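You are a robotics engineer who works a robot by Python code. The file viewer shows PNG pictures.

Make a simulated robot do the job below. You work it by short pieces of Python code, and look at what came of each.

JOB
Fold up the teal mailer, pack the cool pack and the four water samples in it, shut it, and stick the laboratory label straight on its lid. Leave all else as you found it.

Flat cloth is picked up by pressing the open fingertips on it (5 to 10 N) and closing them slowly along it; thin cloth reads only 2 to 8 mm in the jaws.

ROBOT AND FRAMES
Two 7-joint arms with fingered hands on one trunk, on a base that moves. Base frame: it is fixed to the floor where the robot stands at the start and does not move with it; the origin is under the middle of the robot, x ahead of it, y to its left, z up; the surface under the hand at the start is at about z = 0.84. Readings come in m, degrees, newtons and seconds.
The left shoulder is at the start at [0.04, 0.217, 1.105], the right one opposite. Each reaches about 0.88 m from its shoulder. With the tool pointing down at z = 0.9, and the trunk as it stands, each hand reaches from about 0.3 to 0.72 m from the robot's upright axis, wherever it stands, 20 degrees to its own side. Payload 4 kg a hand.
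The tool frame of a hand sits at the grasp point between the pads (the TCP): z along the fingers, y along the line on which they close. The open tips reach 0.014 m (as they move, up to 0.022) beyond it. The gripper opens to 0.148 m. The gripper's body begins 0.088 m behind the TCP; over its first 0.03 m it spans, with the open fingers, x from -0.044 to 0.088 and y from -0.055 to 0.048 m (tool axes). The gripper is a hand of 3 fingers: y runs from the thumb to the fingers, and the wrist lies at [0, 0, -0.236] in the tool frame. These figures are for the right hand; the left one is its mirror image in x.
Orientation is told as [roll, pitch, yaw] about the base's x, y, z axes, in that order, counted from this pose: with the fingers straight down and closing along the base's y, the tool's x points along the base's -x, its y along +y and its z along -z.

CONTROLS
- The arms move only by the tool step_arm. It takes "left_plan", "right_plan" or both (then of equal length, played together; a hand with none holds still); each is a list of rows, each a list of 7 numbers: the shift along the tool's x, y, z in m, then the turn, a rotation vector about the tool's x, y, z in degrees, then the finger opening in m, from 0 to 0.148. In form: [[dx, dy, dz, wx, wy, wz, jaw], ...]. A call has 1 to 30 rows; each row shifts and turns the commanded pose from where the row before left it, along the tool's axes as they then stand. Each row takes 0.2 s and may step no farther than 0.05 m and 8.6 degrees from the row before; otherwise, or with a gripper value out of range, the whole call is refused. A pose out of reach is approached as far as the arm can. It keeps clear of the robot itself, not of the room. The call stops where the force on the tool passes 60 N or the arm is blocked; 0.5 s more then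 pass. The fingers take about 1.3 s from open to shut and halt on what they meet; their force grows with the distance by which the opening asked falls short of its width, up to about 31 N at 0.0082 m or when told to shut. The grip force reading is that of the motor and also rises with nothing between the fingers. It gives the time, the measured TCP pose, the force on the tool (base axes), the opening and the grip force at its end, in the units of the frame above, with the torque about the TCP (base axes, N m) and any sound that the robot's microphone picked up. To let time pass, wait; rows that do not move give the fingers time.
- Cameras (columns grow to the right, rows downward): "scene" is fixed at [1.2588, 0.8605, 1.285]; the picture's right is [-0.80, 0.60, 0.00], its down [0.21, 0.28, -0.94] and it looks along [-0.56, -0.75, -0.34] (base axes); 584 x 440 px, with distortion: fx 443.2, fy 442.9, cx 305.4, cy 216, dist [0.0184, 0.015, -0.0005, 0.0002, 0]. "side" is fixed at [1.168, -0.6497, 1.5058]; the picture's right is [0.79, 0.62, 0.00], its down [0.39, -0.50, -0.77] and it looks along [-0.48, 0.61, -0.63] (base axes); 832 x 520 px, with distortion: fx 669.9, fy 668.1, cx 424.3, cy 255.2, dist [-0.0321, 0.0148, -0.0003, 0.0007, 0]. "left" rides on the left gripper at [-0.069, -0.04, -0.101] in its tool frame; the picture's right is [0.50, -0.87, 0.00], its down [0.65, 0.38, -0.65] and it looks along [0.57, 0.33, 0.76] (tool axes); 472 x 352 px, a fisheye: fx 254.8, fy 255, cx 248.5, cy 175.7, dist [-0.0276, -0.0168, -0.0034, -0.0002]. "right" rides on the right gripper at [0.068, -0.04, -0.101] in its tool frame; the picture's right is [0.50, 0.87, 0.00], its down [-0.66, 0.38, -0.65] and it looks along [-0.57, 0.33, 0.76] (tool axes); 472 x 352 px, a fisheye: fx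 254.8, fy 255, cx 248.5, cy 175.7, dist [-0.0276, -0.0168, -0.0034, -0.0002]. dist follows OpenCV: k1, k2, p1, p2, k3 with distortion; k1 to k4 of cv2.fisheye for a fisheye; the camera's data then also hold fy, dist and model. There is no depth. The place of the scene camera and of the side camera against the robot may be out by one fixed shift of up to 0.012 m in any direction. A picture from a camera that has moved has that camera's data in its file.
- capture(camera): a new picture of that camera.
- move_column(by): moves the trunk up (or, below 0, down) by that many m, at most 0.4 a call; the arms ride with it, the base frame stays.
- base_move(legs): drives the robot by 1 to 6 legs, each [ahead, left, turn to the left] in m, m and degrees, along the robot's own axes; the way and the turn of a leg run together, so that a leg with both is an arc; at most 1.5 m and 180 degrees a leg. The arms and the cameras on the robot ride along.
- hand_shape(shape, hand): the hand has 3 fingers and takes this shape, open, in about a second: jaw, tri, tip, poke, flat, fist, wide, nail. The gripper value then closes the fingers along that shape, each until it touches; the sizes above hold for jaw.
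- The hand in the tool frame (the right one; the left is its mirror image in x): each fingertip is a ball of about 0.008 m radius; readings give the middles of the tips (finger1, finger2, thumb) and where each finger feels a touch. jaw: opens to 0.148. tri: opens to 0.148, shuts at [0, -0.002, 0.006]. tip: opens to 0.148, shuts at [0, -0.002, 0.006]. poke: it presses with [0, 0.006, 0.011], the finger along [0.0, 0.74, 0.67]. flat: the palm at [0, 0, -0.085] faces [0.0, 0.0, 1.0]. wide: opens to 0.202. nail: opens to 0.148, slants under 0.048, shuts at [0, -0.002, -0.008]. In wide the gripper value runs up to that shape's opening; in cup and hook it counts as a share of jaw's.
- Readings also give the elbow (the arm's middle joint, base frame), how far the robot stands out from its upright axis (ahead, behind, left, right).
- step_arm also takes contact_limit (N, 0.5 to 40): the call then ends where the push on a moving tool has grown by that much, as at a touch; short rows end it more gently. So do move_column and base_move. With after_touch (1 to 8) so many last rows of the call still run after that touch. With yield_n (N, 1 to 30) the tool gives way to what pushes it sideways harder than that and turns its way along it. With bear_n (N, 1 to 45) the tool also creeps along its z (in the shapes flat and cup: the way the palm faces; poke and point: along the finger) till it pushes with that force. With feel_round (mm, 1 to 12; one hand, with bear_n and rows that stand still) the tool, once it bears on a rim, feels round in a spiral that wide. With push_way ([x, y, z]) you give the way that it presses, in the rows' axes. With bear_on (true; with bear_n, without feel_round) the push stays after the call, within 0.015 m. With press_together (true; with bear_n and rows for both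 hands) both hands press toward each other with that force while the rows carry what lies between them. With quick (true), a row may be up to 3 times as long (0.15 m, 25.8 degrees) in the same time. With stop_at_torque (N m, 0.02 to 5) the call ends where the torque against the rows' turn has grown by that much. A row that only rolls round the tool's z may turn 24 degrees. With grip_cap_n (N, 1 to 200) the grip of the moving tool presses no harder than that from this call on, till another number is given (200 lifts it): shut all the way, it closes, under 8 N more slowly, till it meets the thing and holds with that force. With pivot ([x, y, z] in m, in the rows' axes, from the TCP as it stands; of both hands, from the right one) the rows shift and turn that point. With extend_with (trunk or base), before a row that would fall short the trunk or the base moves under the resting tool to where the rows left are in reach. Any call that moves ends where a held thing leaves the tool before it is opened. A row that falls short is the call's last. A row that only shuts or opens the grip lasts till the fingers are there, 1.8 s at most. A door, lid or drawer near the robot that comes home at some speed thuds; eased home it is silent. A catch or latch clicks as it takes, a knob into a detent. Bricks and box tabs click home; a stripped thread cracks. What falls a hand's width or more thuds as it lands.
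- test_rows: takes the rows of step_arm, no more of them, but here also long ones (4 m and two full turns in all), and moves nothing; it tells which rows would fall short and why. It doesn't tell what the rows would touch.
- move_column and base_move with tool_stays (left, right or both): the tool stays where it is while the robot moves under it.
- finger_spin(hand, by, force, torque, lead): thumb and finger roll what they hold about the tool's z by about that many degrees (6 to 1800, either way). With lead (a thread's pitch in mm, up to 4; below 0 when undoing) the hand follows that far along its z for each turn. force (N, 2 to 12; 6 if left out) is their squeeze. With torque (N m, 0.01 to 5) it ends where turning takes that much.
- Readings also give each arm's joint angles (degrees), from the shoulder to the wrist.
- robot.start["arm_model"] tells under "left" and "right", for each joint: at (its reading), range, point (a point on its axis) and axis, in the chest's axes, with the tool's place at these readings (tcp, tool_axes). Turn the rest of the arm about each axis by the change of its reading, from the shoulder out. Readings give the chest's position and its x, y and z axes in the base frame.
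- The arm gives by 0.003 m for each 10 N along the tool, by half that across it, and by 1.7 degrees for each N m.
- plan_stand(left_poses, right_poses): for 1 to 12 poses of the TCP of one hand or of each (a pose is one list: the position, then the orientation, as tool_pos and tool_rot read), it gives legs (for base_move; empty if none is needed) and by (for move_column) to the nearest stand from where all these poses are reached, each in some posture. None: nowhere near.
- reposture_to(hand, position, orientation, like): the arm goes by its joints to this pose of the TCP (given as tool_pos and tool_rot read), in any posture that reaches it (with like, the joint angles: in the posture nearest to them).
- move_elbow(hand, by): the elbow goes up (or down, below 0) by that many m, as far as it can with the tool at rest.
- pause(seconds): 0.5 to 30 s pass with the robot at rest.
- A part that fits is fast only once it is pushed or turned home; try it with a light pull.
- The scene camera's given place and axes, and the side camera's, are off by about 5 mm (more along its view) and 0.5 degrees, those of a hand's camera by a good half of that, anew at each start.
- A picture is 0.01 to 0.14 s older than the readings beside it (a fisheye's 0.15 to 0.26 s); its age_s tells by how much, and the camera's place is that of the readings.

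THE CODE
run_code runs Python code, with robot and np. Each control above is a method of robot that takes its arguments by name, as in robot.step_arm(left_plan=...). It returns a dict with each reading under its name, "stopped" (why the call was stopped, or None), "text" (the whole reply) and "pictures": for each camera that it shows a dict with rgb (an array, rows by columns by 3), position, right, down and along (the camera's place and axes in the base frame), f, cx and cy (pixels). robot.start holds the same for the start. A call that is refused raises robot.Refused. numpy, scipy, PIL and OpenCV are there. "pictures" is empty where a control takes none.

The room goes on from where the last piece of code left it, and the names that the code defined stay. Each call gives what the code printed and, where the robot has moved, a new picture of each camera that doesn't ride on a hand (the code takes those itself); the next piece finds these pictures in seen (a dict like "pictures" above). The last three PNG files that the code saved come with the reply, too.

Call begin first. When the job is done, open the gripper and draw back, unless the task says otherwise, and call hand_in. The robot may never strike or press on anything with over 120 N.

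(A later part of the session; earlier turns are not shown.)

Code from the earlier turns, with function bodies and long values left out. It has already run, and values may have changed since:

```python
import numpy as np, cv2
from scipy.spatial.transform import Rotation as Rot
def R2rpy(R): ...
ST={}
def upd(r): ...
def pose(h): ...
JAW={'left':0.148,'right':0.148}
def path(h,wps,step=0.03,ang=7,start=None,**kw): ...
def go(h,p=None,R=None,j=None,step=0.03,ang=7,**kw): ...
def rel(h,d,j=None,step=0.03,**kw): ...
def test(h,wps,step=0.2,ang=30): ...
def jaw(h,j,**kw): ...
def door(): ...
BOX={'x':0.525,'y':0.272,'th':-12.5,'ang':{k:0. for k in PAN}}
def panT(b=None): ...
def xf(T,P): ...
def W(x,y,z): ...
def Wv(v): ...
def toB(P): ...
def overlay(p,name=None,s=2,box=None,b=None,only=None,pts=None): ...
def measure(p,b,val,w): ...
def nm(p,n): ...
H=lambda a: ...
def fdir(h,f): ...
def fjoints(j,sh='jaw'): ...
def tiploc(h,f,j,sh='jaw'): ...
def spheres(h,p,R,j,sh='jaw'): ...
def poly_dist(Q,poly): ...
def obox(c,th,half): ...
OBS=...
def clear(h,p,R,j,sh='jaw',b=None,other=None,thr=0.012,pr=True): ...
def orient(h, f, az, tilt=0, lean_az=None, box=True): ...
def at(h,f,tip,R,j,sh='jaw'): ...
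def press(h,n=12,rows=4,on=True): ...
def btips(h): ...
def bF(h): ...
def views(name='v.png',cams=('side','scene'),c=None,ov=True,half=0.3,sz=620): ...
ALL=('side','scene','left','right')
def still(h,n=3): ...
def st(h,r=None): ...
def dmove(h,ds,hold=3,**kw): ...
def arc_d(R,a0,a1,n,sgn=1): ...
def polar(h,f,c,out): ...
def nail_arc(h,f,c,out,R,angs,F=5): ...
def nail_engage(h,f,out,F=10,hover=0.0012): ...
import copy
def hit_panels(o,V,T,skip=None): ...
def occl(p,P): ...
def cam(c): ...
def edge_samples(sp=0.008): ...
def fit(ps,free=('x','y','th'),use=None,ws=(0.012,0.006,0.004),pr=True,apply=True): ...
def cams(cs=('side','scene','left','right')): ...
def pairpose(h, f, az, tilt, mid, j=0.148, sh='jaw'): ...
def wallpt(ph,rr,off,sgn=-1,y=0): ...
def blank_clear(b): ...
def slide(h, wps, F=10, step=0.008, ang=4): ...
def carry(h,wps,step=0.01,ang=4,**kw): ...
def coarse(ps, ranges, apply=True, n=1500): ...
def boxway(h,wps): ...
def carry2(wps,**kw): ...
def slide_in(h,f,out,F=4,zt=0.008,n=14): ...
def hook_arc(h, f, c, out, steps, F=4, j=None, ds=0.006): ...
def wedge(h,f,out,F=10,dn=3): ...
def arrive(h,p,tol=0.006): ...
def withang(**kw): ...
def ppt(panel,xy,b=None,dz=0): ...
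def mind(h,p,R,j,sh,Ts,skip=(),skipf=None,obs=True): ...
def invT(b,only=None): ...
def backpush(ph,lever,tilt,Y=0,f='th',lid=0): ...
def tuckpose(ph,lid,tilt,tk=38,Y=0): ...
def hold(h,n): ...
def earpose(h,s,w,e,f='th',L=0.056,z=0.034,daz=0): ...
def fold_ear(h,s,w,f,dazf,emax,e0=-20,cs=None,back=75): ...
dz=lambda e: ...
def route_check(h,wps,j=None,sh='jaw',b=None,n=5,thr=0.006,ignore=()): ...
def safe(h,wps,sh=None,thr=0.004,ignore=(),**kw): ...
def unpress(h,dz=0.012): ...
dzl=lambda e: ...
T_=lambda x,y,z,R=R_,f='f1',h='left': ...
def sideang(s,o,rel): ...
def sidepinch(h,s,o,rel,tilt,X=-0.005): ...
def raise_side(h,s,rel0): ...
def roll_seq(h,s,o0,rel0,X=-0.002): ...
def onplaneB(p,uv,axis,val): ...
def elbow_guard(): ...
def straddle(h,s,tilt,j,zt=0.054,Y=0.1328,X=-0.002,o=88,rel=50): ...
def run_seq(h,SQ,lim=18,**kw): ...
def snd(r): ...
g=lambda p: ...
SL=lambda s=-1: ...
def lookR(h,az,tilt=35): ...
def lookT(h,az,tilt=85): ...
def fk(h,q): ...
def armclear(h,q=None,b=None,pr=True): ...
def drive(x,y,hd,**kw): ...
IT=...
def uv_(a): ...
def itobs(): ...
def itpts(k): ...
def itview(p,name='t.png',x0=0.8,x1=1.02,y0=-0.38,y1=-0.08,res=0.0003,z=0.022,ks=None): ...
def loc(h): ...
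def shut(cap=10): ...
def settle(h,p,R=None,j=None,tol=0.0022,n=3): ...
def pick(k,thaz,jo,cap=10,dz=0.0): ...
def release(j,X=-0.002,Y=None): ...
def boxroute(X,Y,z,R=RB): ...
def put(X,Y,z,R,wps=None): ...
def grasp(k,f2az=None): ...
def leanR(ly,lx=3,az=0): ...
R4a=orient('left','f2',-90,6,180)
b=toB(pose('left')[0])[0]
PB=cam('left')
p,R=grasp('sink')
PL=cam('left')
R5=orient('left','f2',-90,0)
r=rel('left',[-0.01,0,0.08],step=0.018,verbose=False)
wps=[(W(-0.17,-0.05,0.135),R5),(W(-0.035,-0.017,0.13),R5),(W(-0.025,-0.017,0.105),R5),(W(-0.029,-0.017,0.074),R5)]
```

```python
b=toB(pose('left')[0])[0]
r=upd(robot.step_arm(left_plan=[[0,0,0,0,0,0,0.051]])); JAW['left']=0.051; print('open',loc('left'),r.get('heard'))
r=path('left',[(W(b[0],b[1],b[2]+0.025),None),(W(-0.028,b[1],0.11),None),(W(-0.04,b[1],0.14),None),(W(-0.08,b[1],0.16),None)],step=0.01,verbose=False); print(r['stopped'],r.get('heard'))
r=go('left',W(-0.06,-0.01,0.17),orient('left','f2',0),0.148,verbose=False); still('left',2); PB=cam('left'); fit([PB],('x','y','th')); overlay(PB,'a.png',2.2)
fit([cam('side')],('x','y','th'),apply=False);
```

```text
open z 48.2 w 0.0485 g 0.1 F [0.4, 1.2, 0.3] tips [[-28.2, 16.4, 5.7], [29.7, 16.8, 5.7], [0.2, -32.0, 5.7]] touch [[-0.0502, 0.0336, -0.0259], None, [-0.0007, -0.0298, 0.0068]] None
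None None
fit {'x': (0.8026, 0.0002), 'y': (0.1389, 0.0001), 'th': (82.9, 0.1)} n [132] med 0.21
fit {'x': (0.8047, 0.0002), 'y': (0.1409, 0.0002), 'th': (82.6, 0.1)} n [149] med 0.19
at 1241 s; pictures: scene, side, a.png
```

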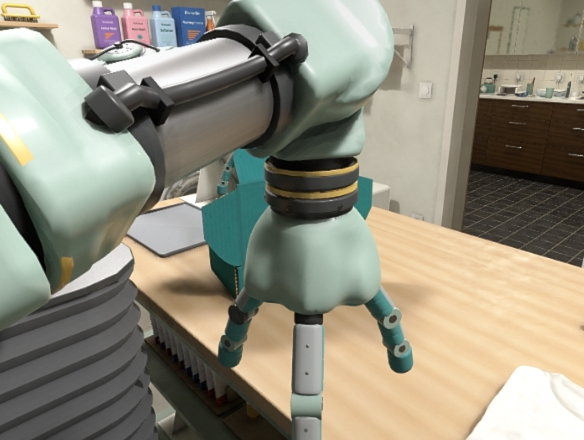

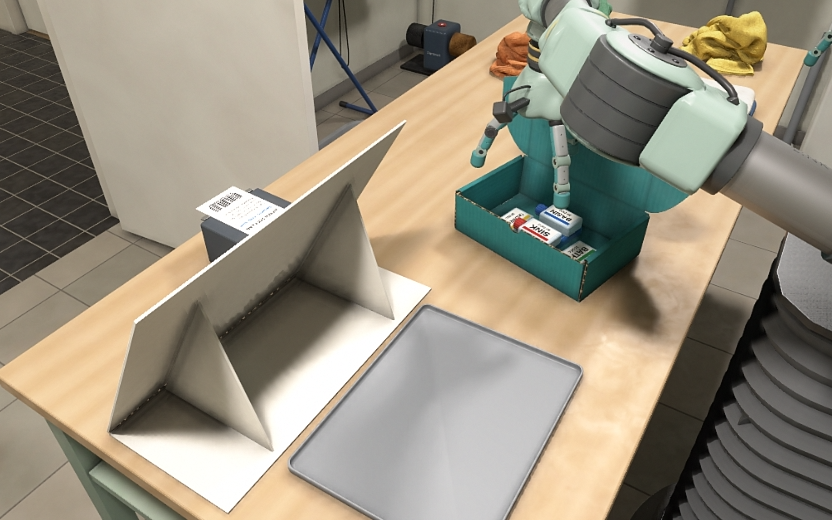

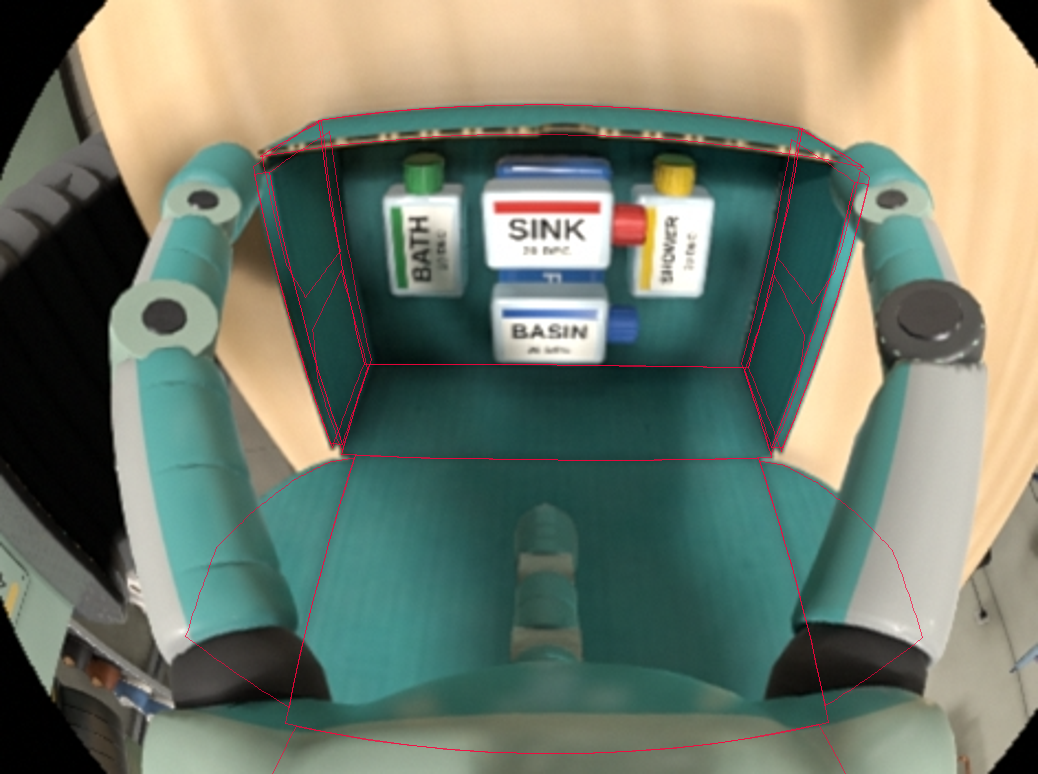

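```python
for k in ('pack','showerB','bathB','basinB'): OBS.pop(k,None)
safe('left',[(W(-0.12,-0.03,0.19),None,0.148),([0.975,-0.095,1.03],[0,0,280],0.148)])
r=upd(robot.move_column(by=0.16)); print(r['stopped'],ST['chest position'],ST['left_tool_pos'],ST['right_tool_pos'],ST['stands out'])
for w in [(1.43,0.10,187),(1.50,-0.39,187),(1.44,-0.70,142),(1.176,-0.86,97),(0.462,-0.945,97),(0.169,-0.861,52),(0.017,-0.625,7)]:
    r=drive(*w)
    if r['stopped']: break
print(ST['left_tool_pos'],ST['right_tool_pos'])
```

```text
route 
None [1.3395, 0.1641, 1.2893] [0.9724, -0.0949, 1.19] [1.0994, 0.6451, 1.1968] [0.49, 0.276, 0.532, 0.62]
drive [-0.078  0.072  0.   ] -> [1.4304, 0.0988, -172.9] None None
drive [-0.009  0.494 -0.1  ] -> [1.5011, -0.3888, -173.0] None None
drive [ -0.025   0.324 -45.   ] -> [1.4325, -0.6947, 142.4] None None
drive [ -0.017   0.313 -45.4  ] -> [1.1835, -0.8645, 97.2] None None
drive [ 0.009  0.726 -0.2  ] -> [0.4698, -0.9442, 96.8] None None
drive [ -0.001   0.32  -44.8  ] -> [0.1664, -0.86, 52.0] None None
drive [ -0.015   0.285 -45.   ] -> [0.0134, -0.6277, 7.4] None None
[0.3876, -0.369, 1.1923] [0.2677, -1.1108, 1.1965]
at 1267 s; pictures: scene, side
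```

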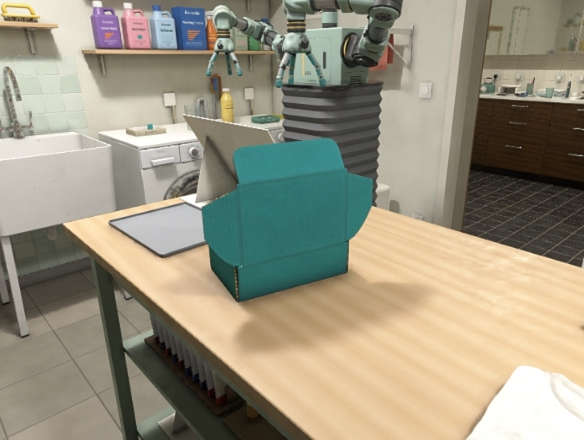

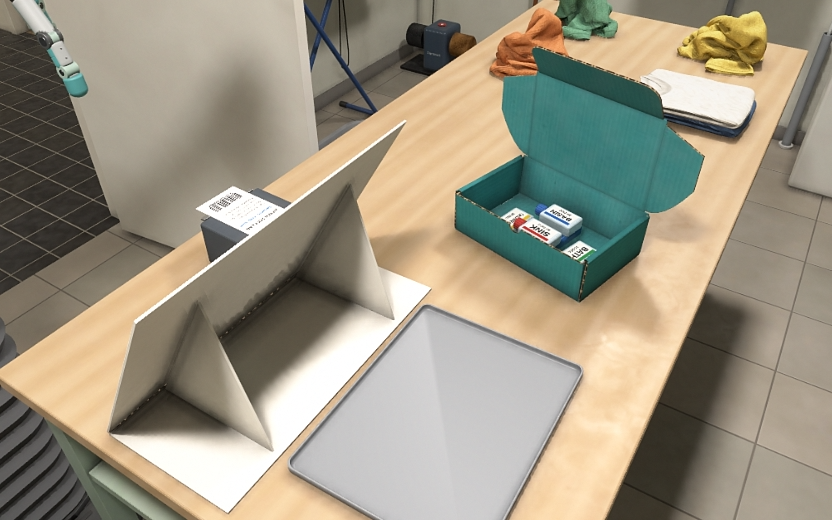

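```python
r=drive(0.055,-0.06,7.5)
r=upd(robot.move_column(by=-0.185)); print(r['stopped'],ST['chest position'],ST['left_tool_pos'],ST['left_tool_rot'],ST['right_tool_pos'],ST['right_tool_rot'],door())
fit(cams(('side','scene')),('x','y','th','front','back','lid','tuck'))
R=orient('left','th',90,2,180)
wps=[([0.46,0.16,1.0],[0,0,170],0.1),([0.56,0.13,0.98],[0,0,230],0.06),(W(-0.014,0.1135,0.12),R,0.06)]
test('left',wps+[(W(-0.009,0.1135,0.04),R)])
safe('left',wps,thr=0.002); still('left',2); PB=cam('left'); fit([PB],('x','y','th'),apply=False); overlay(PB,'a.png',2);
```

```text
drive [0.115 0.558 0.1  ] -> [0.0601, -0.0607, 7.5] None None
None [0.062, -0.0633, 1.1042] [0.4269, 0.1984, 1.0072] [0.4, -0.3, 100.5] [0.308, -0.5416, 1.015] [0.1, 0.1, -159.3] 0.252
fit {'x': (0.8052, 0.0001), 'y': (0.1416, 0.0002), 'th': (82.9, 0.1), 'front': (84.4, 0.6), 'back': (84.5, 0.6), 'lid': (7.2, 0.9), 'tuck': (31.4, 0.6)} n [247, 201] med 0.43
left test: every row is in reach
left fingertips at the last pose, as now bent (base frame): [[0.724, 0.072, 0.87], [0.742, 0.213, 0.875], [0.611, 0.158, 0.872]]
  route 
fit {'x': (0.8039, 0.0009), 'y': (0.1493, 0.0009), 'th': (85.5, 0.6)} n [30] med 0.27
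at 1280 s; pictures: scene, side, a.png
```

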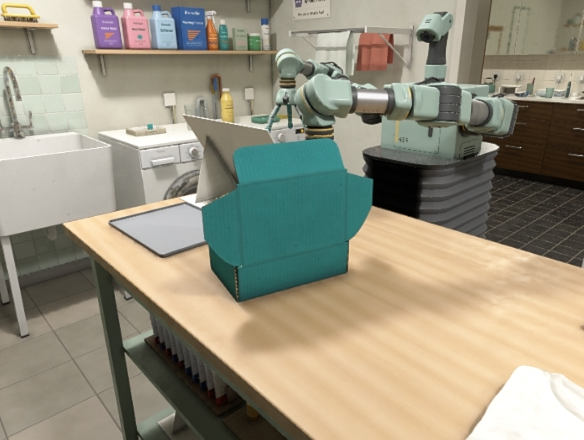

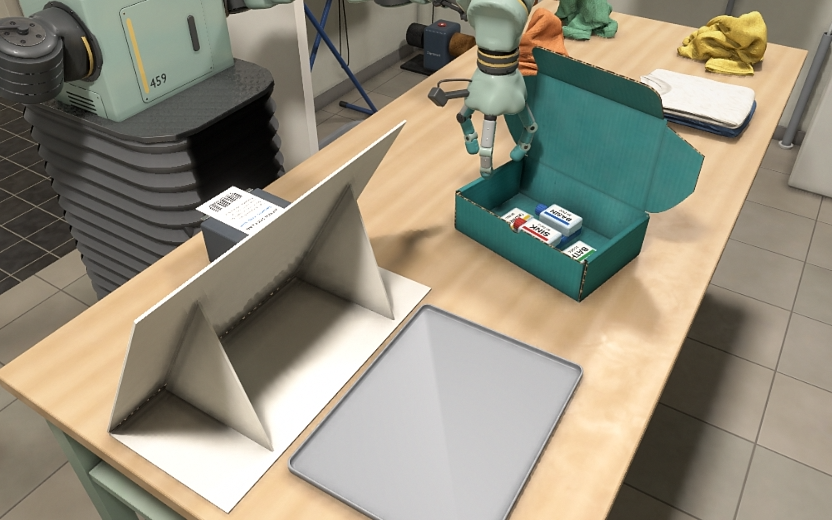

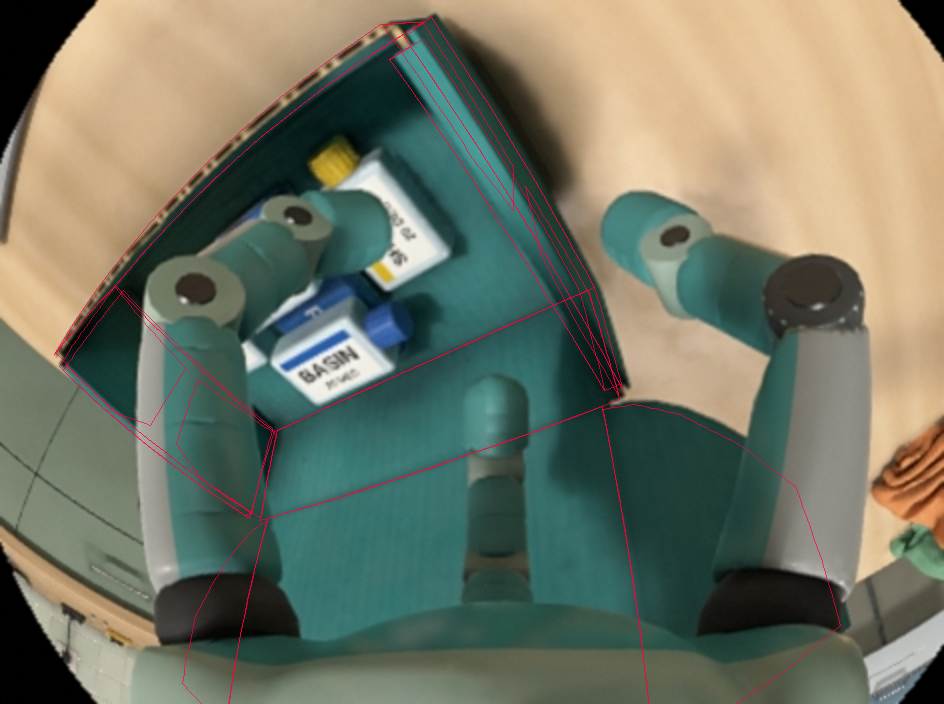

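```python
r=go('left',W(-0.008,0.1135,0.048),orient('left','th',90,1.5,180),0.06,step=0.012,verbose=False); st('left',r)
r=jaw('left',0.0,grip_cap_n=26); st('left',r)
for tgt in ((0.72,0.15,78),(0.63,0.18,62)):
    r=carry('left',[tgt],step=0.008,ang=2,contact_limit=15); st('left',r); armclear('left')
    fit(cams(('side','scene')),('x','y','th'),ws=(0.02,0.012,0.006,0.004))
    if r['stopped']: break
views('v.png',('side','left'),half=0.25)
```

```text
left tips [[-41.4, 94.4, 39.7], [24.1, 94.9, 42.0], [-8.8, 151.7, 39.8]] F [-0.4, 2.2, -0.5] touch None
   left_touch [None, None, [0.0005, -0.0119, 0.0039]]
left pos [0.6935, 0.1477, 0.8871] rot [0.3, 1.8, -97.1] F [-1.4, 0.2, 0.0] w 0.012 g 26.0
left tips [[-12.2, 109.8, 42.7], [-2.3, 108.9, 43.3], [-7.6, 128.3, 43.1]] F [0.0, 1.4, 0.0] touch [None, None, [-7.2, 123.4, 43.8]]
   left_touch [None, None, [0.0004, -0.0118, 0.0032]]
left pos [0.6083, 0.1655, 0.8863] rot [0.1, 1.7, -101.9] F [0.5, -0.9, -1.5] w 0.0119 g 25.7
left tips [[-11.8, 109.5, 41.7], [-2.5, 109.9, 42.5], [-7.9, 129.3, 42.4]] F [-0.8, -0.7, -1.5] touch [None, None, [-7.6, 124.3, 43.7]]
  arm left {'lid': 53, 'tuck': 15, 'dustL': 47}
fit {'x': (0.7214, 0.0001), 'y': (0.1524, 0.0001), 'th': (78.7, 0.1)} n [203, 186] med 0.43
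   left_touch [None, None, [0.0004, -0.0111, 0.0042]]
left pos [0.5244, 0.2242, 0.8865] rot [0.1, 1.7, -118.7] F [0.0, 0.6, -2.5] w 0.0119 g 26.3
left tips [[-14.3, 111.0, 41.9], [-4.7, 112.4, 43.9], [-10.1, 130.8, 42.6]] F [0.5, 0.3, -2.5] touch [None, None, [-9.9, 125.1, 42.9]]
  arm left {'lid': 61, 'tuck': 19, 'dustL': 60}
fit {'x': (0.6313, 0.0001), 'y': (0.1844, 0.0001), 'th': (64.8, 0.1)} n [218, 167] med 0.49
at 1295 s; pictures: scene, side, v.png
```

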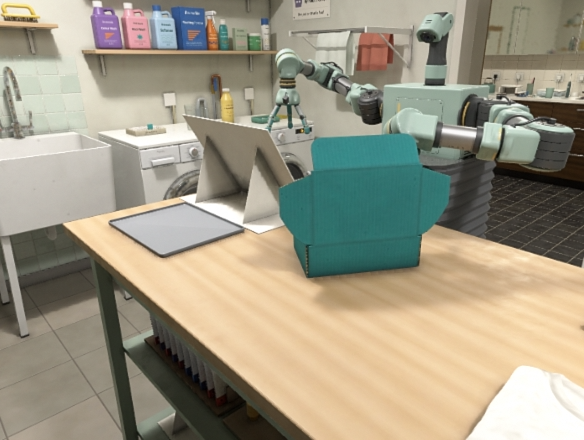

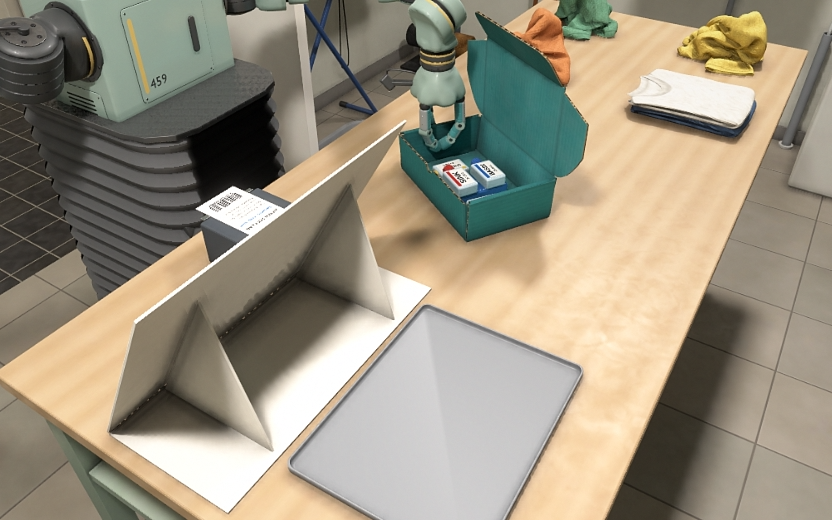

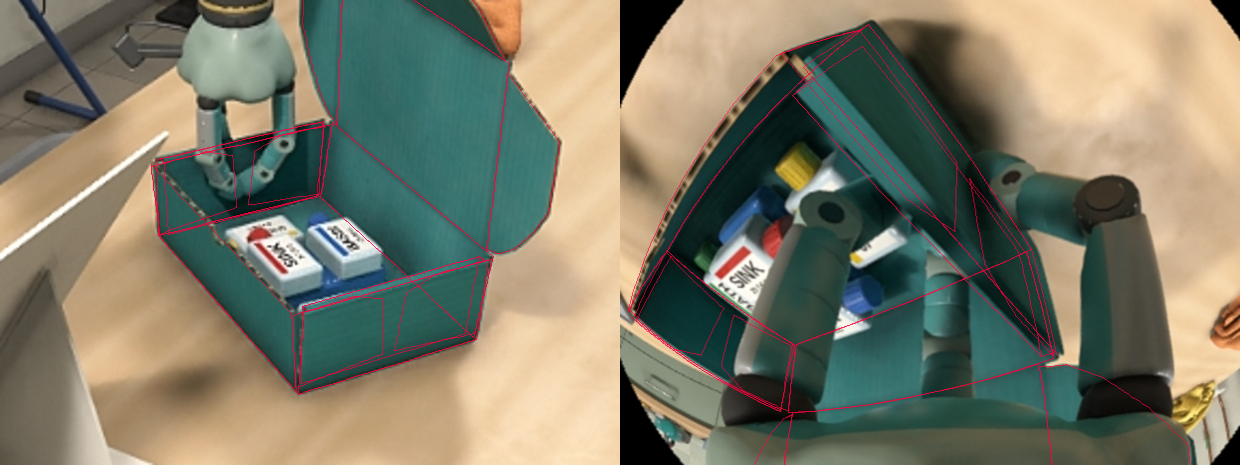

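```python
r=carry('left',[(0.58,0.20,45)],step=0.008,ang=2,contact_limit=15); st('left',r)
r=drive(0.018,0.055,7.5,tool_stays='left'); print(door(),ST['left_joint angles'])
fit(cams(('side','scene')),('x','y','th'),ws=(0.02,0.012,0.006,0.004))
for tgt in ((0.53,0.215,25),(0.495,0.22,5)):
    r=carry('left',[tgt],step=0.008,ang=2,contact_limit=15); st('left',r); armclear('left'); print(door())
    fit(cams(('side','scene')),('x','y','th'),ws=(0.02,0.012,0.006,0.004))
    if r['stopped']: break
fit(cams(('side','scene','left')),('x','y','th','front','back','lid','tuck'))
views('v.png',('side','scene'),half=0.25)
```

```text
left_touch [None, None, [0.0011, -0.0117, 0.0047]]
left pos [0.4933, 0.2751, 0.886] rot [0.2, 1.5, -138.6] F [0.5, 0.2, -2.0] w 0.0118 g 26.1
left tips [[-11.5, 112.3, 41.3], [-2.4, 112.5, 43.4], [-6.9, 131.1, 42.0]] F [0.5, -0.2, -2.0] touch [None, None, [-6.2, 126.0, 41.9]]
drive [-0.027  0.12   0.   ] -> [0.0219, 0.0525, 7.5] None None
0.165 [88.5, 34.7, -84.2, 102.4, -131.1, 116.9, 152.2]
fit {'x': (0.5869, 0.0002), 'y': (0.2103, 0.0002), 'th': (50.5, 0.1)} n [202, 178] med 0.4
   left_touch [[-0.0204, 0.0068, -0.0136], None, [0.0024, -0.0138, 0.0045]]
left pos [0.4731, 0.3131, 0.8861] rot [0.3, 1.8, -164.2] F [1.0, 0.5, -2.4] w 0.0116 g 25.9
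left tips [[-11.5, 108.8, 43.4], [-2.0, 111.8, 41.3], [-7.2, 129.5, 42.1]] F [1.1, 0.0, -2.4] touch [[-31.7, 109.6, 59.7], None, [-5.4, 126.1, 42.2]]
  arm left {'lid': 65, 'tuck': 19, 'dustL': 70}
0.159
fit {'x': (0.552, 0.0001), 'y': (0.2299, 0.0002), 'th': (36.2, 0.1)} n [210, 163] med 0.58
   left_touch [[-0.0206, 0.0059, -0.0116], None, [0.002, -0.0128, 0.0048]]
left pos [0.4722, 0.3331, 0.886] rot [0.1, 1.6, 164.9] F [0.9, 0.4, -2.2] w 0.012 g 26.3
left tips [[-15.0, 110.9, 43.3], [-5.1, 112.0, 41.1], [-7.3, 130.5, 41.2]] F [0.9, 0.3, -2.2] touch [[-34.5, 116.3, 57.6], None, [-6.5, 125.9, 41.8]]
  arm left {'lid': 68, 'tuck': 22, 'dustL': 72}
0.157
fit {'x': (0.495, 0.0001), 'y': (0.2198, 0.0002), 'th': (5.7, 0.1)} n [164, 161] med 0.35
fit {'x': (0.4946, 0.0001), 'y': (0.2199, 0.0002), 'th': (5.7, 0.1), 'front': (87.2, 0.2), 'back': (84.9, 0.3), 'lid': (6.2, 0.5), 'tuck': (30.2, 0.6)} n [167, 165, 71] med 0.31
at 1308 s; pictures: scene, side, v.png
```

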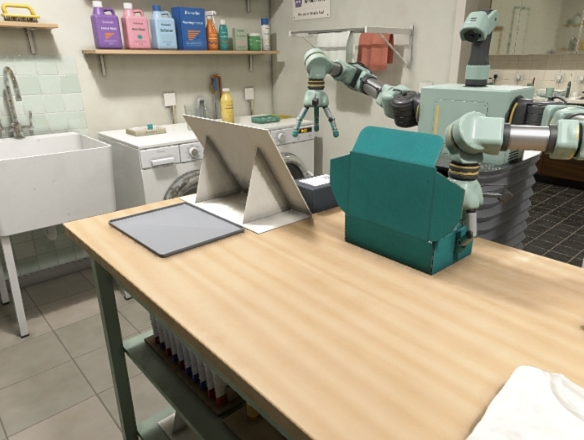

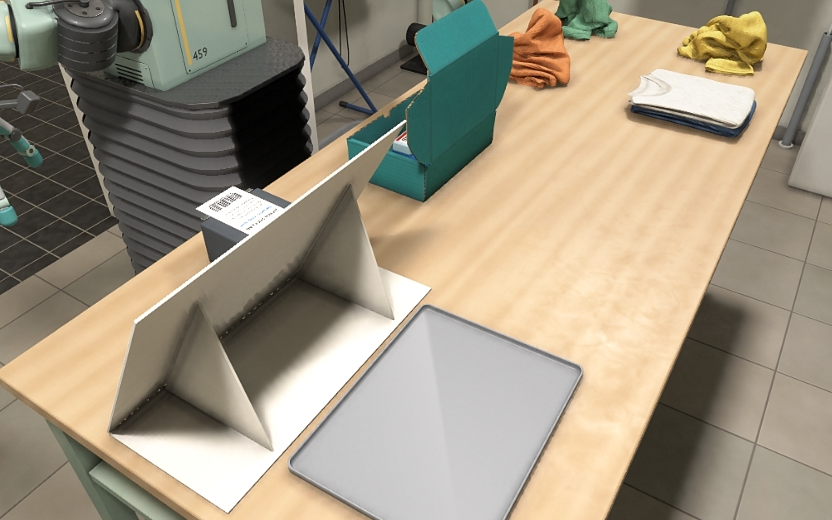

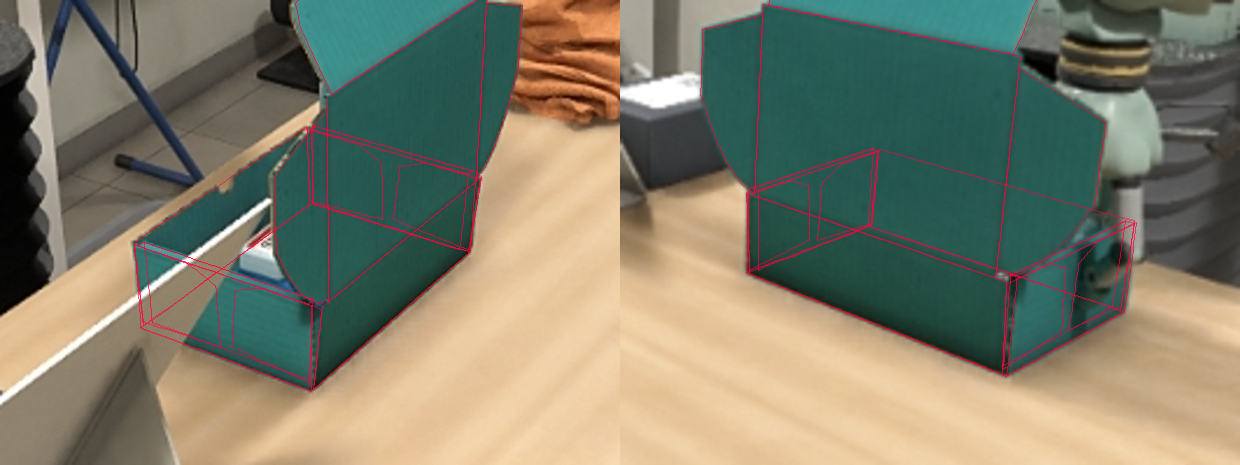

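```python
def tuckpinch(h,th,s=-1,d=0.047,Y=0.088,flip=1,tilt=80,lid=None,roll=0):
    b=withang(tuck=th) if lid is None else withang(tuck=th,lid=lid)
    T=panT(b)['tuck']; c=xf(T,[0.306+d,s*Y,0])[0]; t=T[:3,0]; n=-T[:3,2]; yb=Wv([0,-s,0])
    z=yb*np.sin(np.radians(tilt))-t*np.cos(np.radians(tilt)); y=n*flip; R=np.stack([np.cross(y,z),y,z],1)
    R=Rot.from_rotvec(Wv([0,-1,0])*np.radians(roll)).as_matrix()@R
    return c-R@np.array([0,-0.002,0.005]),R,b
print(ST['right_tool_pos'],ST['right_tool_rot'],ST['right_joint angles'])
for flip in (1,-1):
    print('flip',flip)
    Q=[tuckpinch('right',t_,flip=flip) for t_ in (30,55,80,105)]
    for p,R,b in Q: print(np.round(p,3),R2rpy(R).round(),end=''); clear('right',p,R,0.01,b=b,thr=0.03)
    p0=Q[0][0]-Q[0][1][:,2]*0.05
    pre=[([0.38,-0.25,1.06],[0,0,150],0.05),([0.45,-0.05,1.1],orient('right','th',210 if flip==1 else 30,40,-90),0.05)] if flip==-1 else [([0.38,-0.25,1.06],[0,0,90],0.05),([0.45,-0.05,1.1],orient('right','th',240,40,-90),0.05)]
    test('right',pre+[(p0,Q[0][1])]+[q[:2] for q in Q])
```

```text
[0.2666, -0.4253, 1.0139] [0.1, 0.0, -159.3] [64.4, 118.2, -45.1, 125.9, -110.9, 124.4, -132.3]
flip 1
[0.563 0.133 1.109] [ 74.  57. -13.]  clear lid:20(f2m) tuck:-3(f1d) dustR:28(f2m)
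[0.548 0.132 1.096] [83. 33. -6.]  clear lid:20(f2m) tuck:-3(f1d) dustR:27(f2m)
[0.539 0.131 1.077] [88.  9. -4.]  clear lid:20(f2m) tuck:-3(f1d) dustR:25(f2m)
[0.54  0.131 1.056] [ 93. -16.  -5.]  clear lid:20(f2m) tuck:-3(f2d) dustR:23(f2m)
right test: every row is in reach
right fingertips at the last pose, as now bent (base frame): [[0.46, 0.141, 1.075], [0.596, 0.13, 1.115], [0.562, 0.139, 0.977]]
flip -1
[0.56  0.133 1.107] [-74. -57. 167.]  clear lid:20(f1m) tuck:-3(f1d) dustR:22(f1p)
[0.545 0.132 1.092] [-83. -33. 174.]  clear lid:20(f1m) tuck:-3(f1d) dustR:15(f1p)
[0.539 0.131 1.073] [-88.  -9. 176.]  clear lid:16(f1m) tuck:-3(f1d) dustR:8(f1p)
[0.541 0.131 1.052] [-93.  16. 175.]  clear lid:8(f1m) tuck:-3(f1d) dustR:-3(f1p)
right test: right hand would fall short: row 10 (row 10: joint 1, 2, 7 at its end (1 is at the shoulder); short by 0.009 m and 9.0 degrees; another posture of the arm reaches the last pose; with extend_with the robot looks for a place from which the rows are in reach)
right fingertips at the last pose, as now bent (base frame): [[0.62, 0.132, 1.032], [0.484, 0.143, 0.993], [0.518, 0.134, 1.131]]
at 1308 s; pictures: scene, side
```

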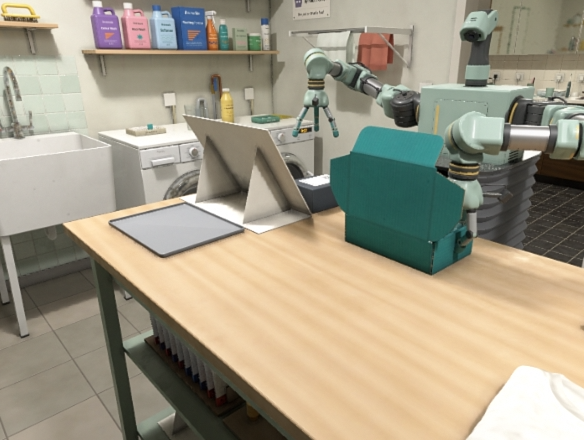

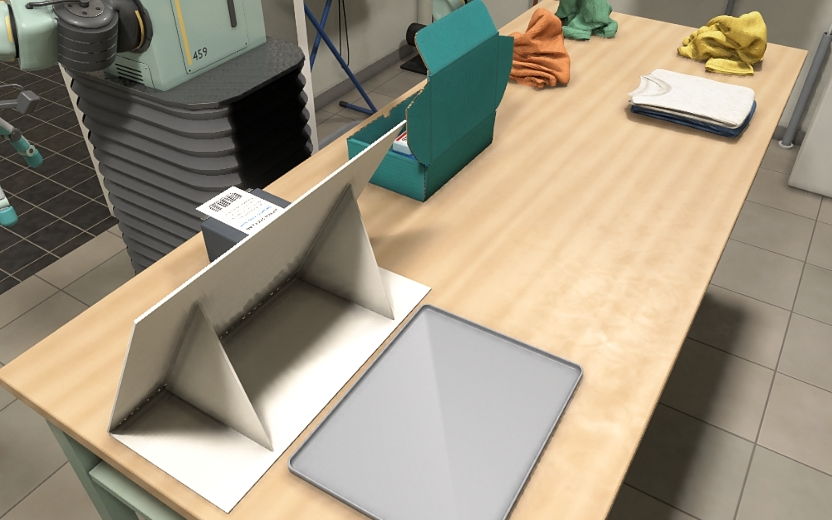

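```python
def holdpose(h,s,X=-0.028,lean=10,z=0.054): return W(X,s*0.1135,z),orient(h,'th',s*90,lean,180)
p,R=holdpose('left',1); clear('left',p,R,0.012,b=withang(tuck=105),thr=0.03); clear('left',p,R,0.045,b=withang(tuck=105),thr=0.01)
jaw('left',0.045)
fit(cams(('side','scene')),('x','y','th')); p,R=holdpose('left',1)
r=path('left',[(W(-0.012,0.1135,0.054),orient('left','th',90,3,180),0.045),(p,R,0.045)],step=0.008,ang=5,verbose=False); print(settle('left',p,R)); st('left',r)
r=jaw('left',0.0,grip_cap_n=28)
r=upd(robot.step_arm(left_plan=[[0,0,0,0,0,0,0]]*4,bear_n=12,bear_on=True)); st('left',r)
fit(cams(('side','scene')),('x','y','th','back','lid','tuck'))
Q=tuckpinch('right',BOX['ang']['tuck']); p0=Q[0]-Q[1][:,2]*0.05
wps=[([0.38,-0.25,1.06],[0,0,90],0.1),([0.45,-0.05,1.1],orient('right','th',240,40,-90),0.06),(p0,Q[1],0.05)]
for i,w in enumerate(wps):
    safe('right',[w]); armclear('right'); print(ST['right_elbow'],ST['right_joint angles'])
views('v.png',ALL,c=W(0.03,-0.08,0.2),half=0.22)
```

```text
clear front:1(f1p) feL:-5(thd) beL:15(f2m) sideL:-8(thd) spL:6(f2m) inL:-1(f1d)
  clear front:-5(f1m) inL:8(f1d)
   left_touch [[-0.0395, 0.0136, 0.0046], None, None]
left pos [0.472, 0.3337, 0.8848] rot [0.2, 1.6, 164.8] F [-0.6, -1.0, -0.4] w 0.0519 g 0.0
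fit {'x': (0.4949, 0.0001), 'y': (0.2199, 0.0002), 'th': (5.6, 0.1)} n [165, 151] med 0.28
[-0.3 -0.5 -0.3]
left tips [[-52.6, 98.7, 44.5], [-1.1, 99.4, 52.8], [-26.5, 144.1, 48.2]] F [1.5, 0.4, 1.8] touch [[-85.7, 87.6, 73.8], None, None]
   left_touch [None, None, [-0.0006, -0.0127, 0.0053]]
left pos [0.4579, 0.3295, 0.8918] rot [-0.2, 10.0, -174.6] F [-0.5, -0.1, 0.4] w 0.0106 g 28.5
left tips [[-32.8, 112.7, 45.1], [-23.4, 111.5, 46.9], [-28.0, 131.5, 47.1]] F [-4.4, 0.3, 12.3] touch [None, None, [-28.0, 127.3, 46.4]]
fit {'x': (0.4927, 0.0001), 'y': (0.2201, 0.0002), 'th': (6.3, 0.1), 'back': (85.5, 0.3), 'lid': (5.7, 0.5), 'tuck': (31.0, 0.6)} n [165, 168] med 0.24
  route 
  arm right {}
[0.1962, -0.461, 1.268] [-15.9, 116.3, 39.8, 123.7, -94.5, 113.5, 17.2]
  route 
  arm right {}
[0.2752, -0.4093, 1.2881] [-35.7, 127.3, 49.5, 111.0, -47.7, 68.2, 138.2]
  route 
  arm right {}
[0.3779, -0.3485, 1.2121] [-64.8, 136.9, 59.9, 95.6, 8.9, 44.1, 125.0]
at 1326 s; pictures: scene, side, v.png
```

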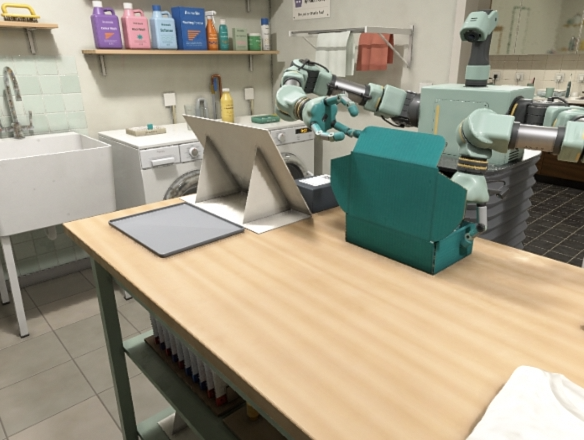

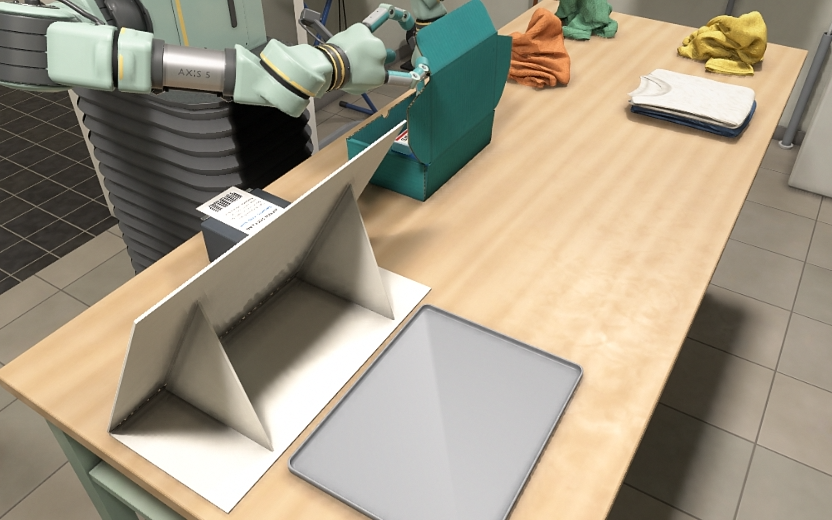

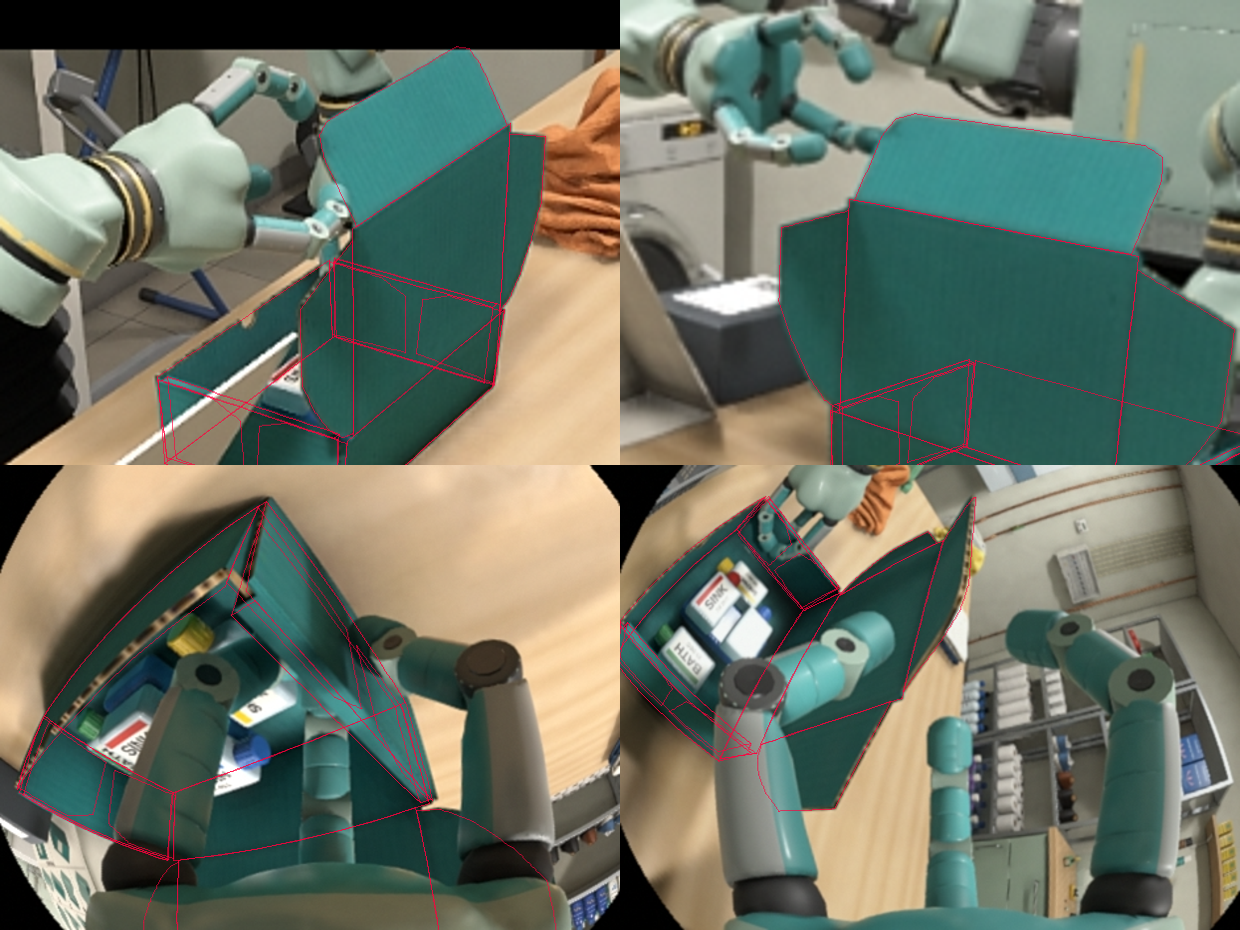

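```python
th0=BOX['ang']['tuck']
r=test('right',[tuckpinch('right',t_)[:2] for t_ in (th0,45,60,75,90,105)])
if 'every row' in r['text']:
    Q=tuckpinch('right',th0)
    go('right',Q[0],Q[1],0.04,step=0.01,verbose=False); print(settle('right',Q[0],Q[1])); st('right')
    r=jaw('right',0.0,grip_cap_n=22); st('right',r)
    for t_ in (45,60):
        Q=tuckpinch('right',t_,roll=4)
        r=go('right',Q[0],Q[1],step=0.004,ang=3,verbose=False); st('right',r); print(t_,np.round((pose('right')[0]-Q[0])*1000,1),ST['right_moment'],bF('left'))
        if r['stopped'] or np.linalg.norm(ST['right_contact_force'])>22: break
    b0=copy.deepcopy(BOX); BOX['ang']['tuck']=t_-3
    b1=fit(cams(('side','scene','left')),('x','y','th','back','lid','tuck'),apply=False); BOX.update(b1)
    views('v.png',ALL,c=W(0.03,-0.08,0.2),half=0.22); BOX.update(b0)
```

```text
right test: every row is in reach
right fingertips at the last pose, as now bent (base frame): [[0.506, 0.14, 1.066], [0.561, 0.136, 1.082], [0.548, 0.14, 1.027]]
[-0.1 -0.7  0.1]
right tips [[58.7, -82.1, 295.2], [83.5, -90.8, 256.3], [35.0, -86.1, 254.1]] F [0.1, -0.0, 0.5] touch None
   left_touch [None, None, [0.0005, -0.0122, 0.0042]]
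   right_touch [None, None, [-0.0001, -0.0039, 0.0062]]
right pos [0.5601, 0.1332, 1.1084] rot [74.0, 56.4, -12.2] F [-0.4, 0.2, 0.1] w 0.0009 g 22.1
right tips [[58.0, -88.6, 274.8], [64.2, -89.3, 265.3], [50.1, -88.1, 263.9]] F [-0.4, 0.2, 0.1] touch [None, None, [54.7, -87.7, 265.9]]
right tips [[48.8, -85.4, 270.6], [55.9, -86.5, 263.0], [42.9, -85.3, 257.3]] F [0.0, -0.8, 1.2] touch [None, None, [45.9, -84.8, 261.2]]
45 [-0.5  1.9  1.8] [-0.03, 0.08, 0.0] [-4.8, 0.2, 12.1]
right tips [[39.0, -87.1, 258.8], [47.9, -88.2, 253.3], [36.7, -87.8, 244.4]] F [-0.9, 2.6, 4.3] touch [None, None, [39.0, -87.4, 248.2]]
60 [-0.6  0.2 -0.1] [0.06, 0.04, 0.01] [-3.0, -1.1, 11.8]
fit {'x': (0.4929, 0.0001), 'y': (0.2203, 0.0002), 'th': (6.3, 0.1), 'back': (85.4, 0.3), 'lid': (6.1, 0.5), 'tuck': (58.1, 0.3)} n [165, 168, 31] med 0.27
at 1335 s; pictures: scene, side, v.png
```

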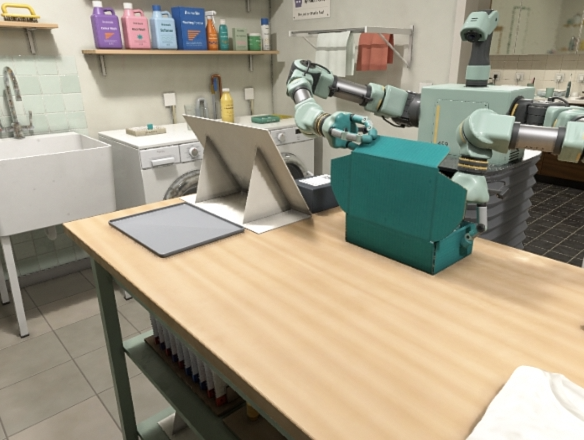

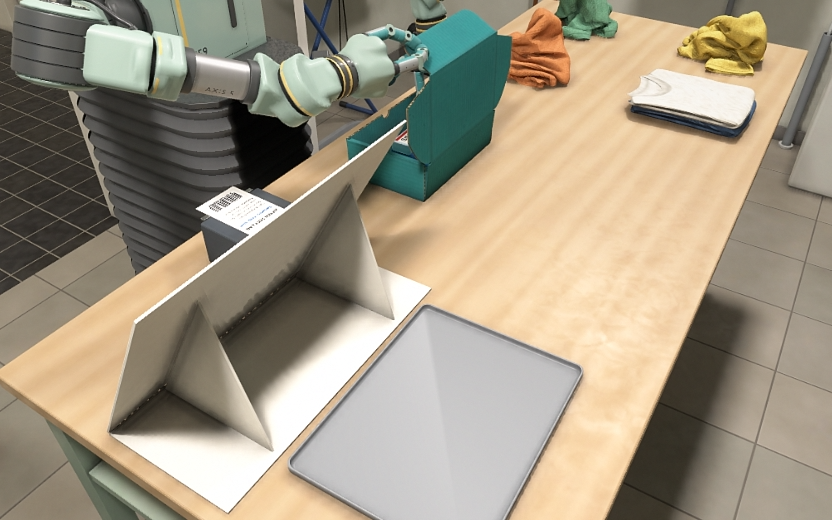

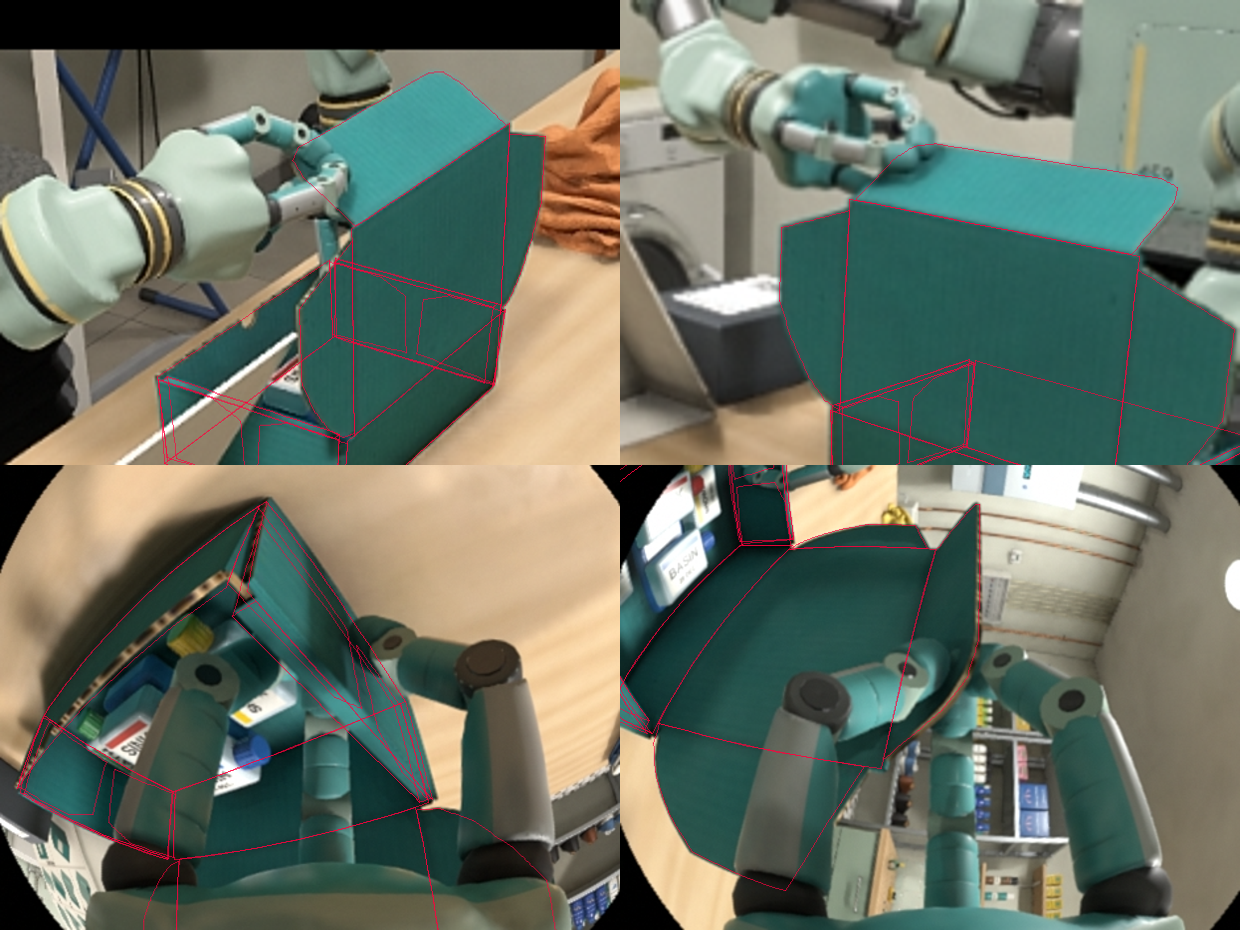

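```python
for t_ in (75,90,101):
    Q=tuckpinch('right',t_,roll=2)
    r=go('right',Q[0],Q[1],step=0.004,ang=3,verbose=False); st('right',r); print(t_,np.round((pose('right')[0]-Q[0])*1000,1),ST['right_moment'],ST['right_elbow']); armclear('right')
    if r['stopped'] or np.linalg.norm(ST['right_contact_force'])>22: break
b0=copy.deepcopy(BOX); BOX['ang']['tuck']=t_-2
b1=fit(cams(('side','scene','left')),('back','lid','tuck'),apply=False); BOX.update(b0)
for t_ in (85,72):
    Q=tuckpinch('right',t_); r=go('right',Q[0],Q[1],step=0.005,ang=4,verbose=False); st('right',r)
jaw('right',0.05)
p,R=pose('right'); go('right',p-R[:,2]*0.055,step=0.015,verbose=False)
BOX['ang']['tuck']=70
fit(cams(),('x','y','th','back','lid','tuck'))
views('v.png',ALL,c=W(0.03,-0.08,0.2),half=0.22)
```

```text
right tips [[34.4, -87.5, 249.0], [43.9, -89.2, 247.1], [35.7, -88.7, 235.2]] F [-1.8, 3.7, 5.4] touch [None, None, [37.4, -87.8, 240.0]]
75 [ 1.1 -0.1  2. ] [0.05, 0.01, 0.03] [0.392, -0.3259, 1.2065]
  arm right {}
right tips [[29.0, -87.1, 234.1], [38.6, -88.7, 234.7], [33.7, -88.3, 221.1]] F [-1.9, 2.8, 5.9] touch [None, None, [34.5, -88.1, 227.1]]
90 [-1.1  0.1  0.3] [0.01, -0.06, -0.01] [0.3992, -0.3142, 1.2037]
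  arm right {}
right tips [[29.6, -87.9, 222.9], [39.0, -89.7, 225.3], [36.8, -89.1, 211.1]] F [-0.9, 2.8, 4.1] touch [None, None, [35.9, -88.8, 216.2]]
101 [-0.2 -0.7 -0.9] [0.01, 0.01, 0.03] [0.4057, -0.3, 1.2083]
  arm right {'easel': 69, 'gusset': 77}
fit {'back': (84.8, 0.3), 'lid': (7.5, 0.7), 'tuck': (100.8, 0.4)} n [137, 168, 35] med 0.4
right tips [[31.2, -88.5, 235.6], [40.5, -90.6, 235.8], [34.1, -90.2, 222.9]] F [-0.3, 1.8, 3.4] touch [None, None, [34.6, -89.6, 227.0]]
right tips [[37.4, -86.2, 248.2], [46.5, -88.4, 246.2], [37.3, -87.9, 235.2]] F [-0.2, -0.2, 0.4] touch [None, None, [38.9, -86.8, 238.5]]
   left_touch [None, None, [-0.0006, -0.0123, 0.0039]]
right pos [0.5421, 0.1332, 1.0826] rot [87.2, 16.7, -4.1] F [0.5, -1.0, -0.9] w 0.0505 g 0.1
fit {'x': (0.4931, 0.0001), 'y': (0.2201, 0.0002), 'th': (6.3, 0.1), 'back': (85.3, 0.3), 'lid': (6.2, 0.5), 'tuck': (67.1, 0.4)} n [155, 158, 32, 76] med 0.34
at 1344 s; pictures: scene, side, v.png
```

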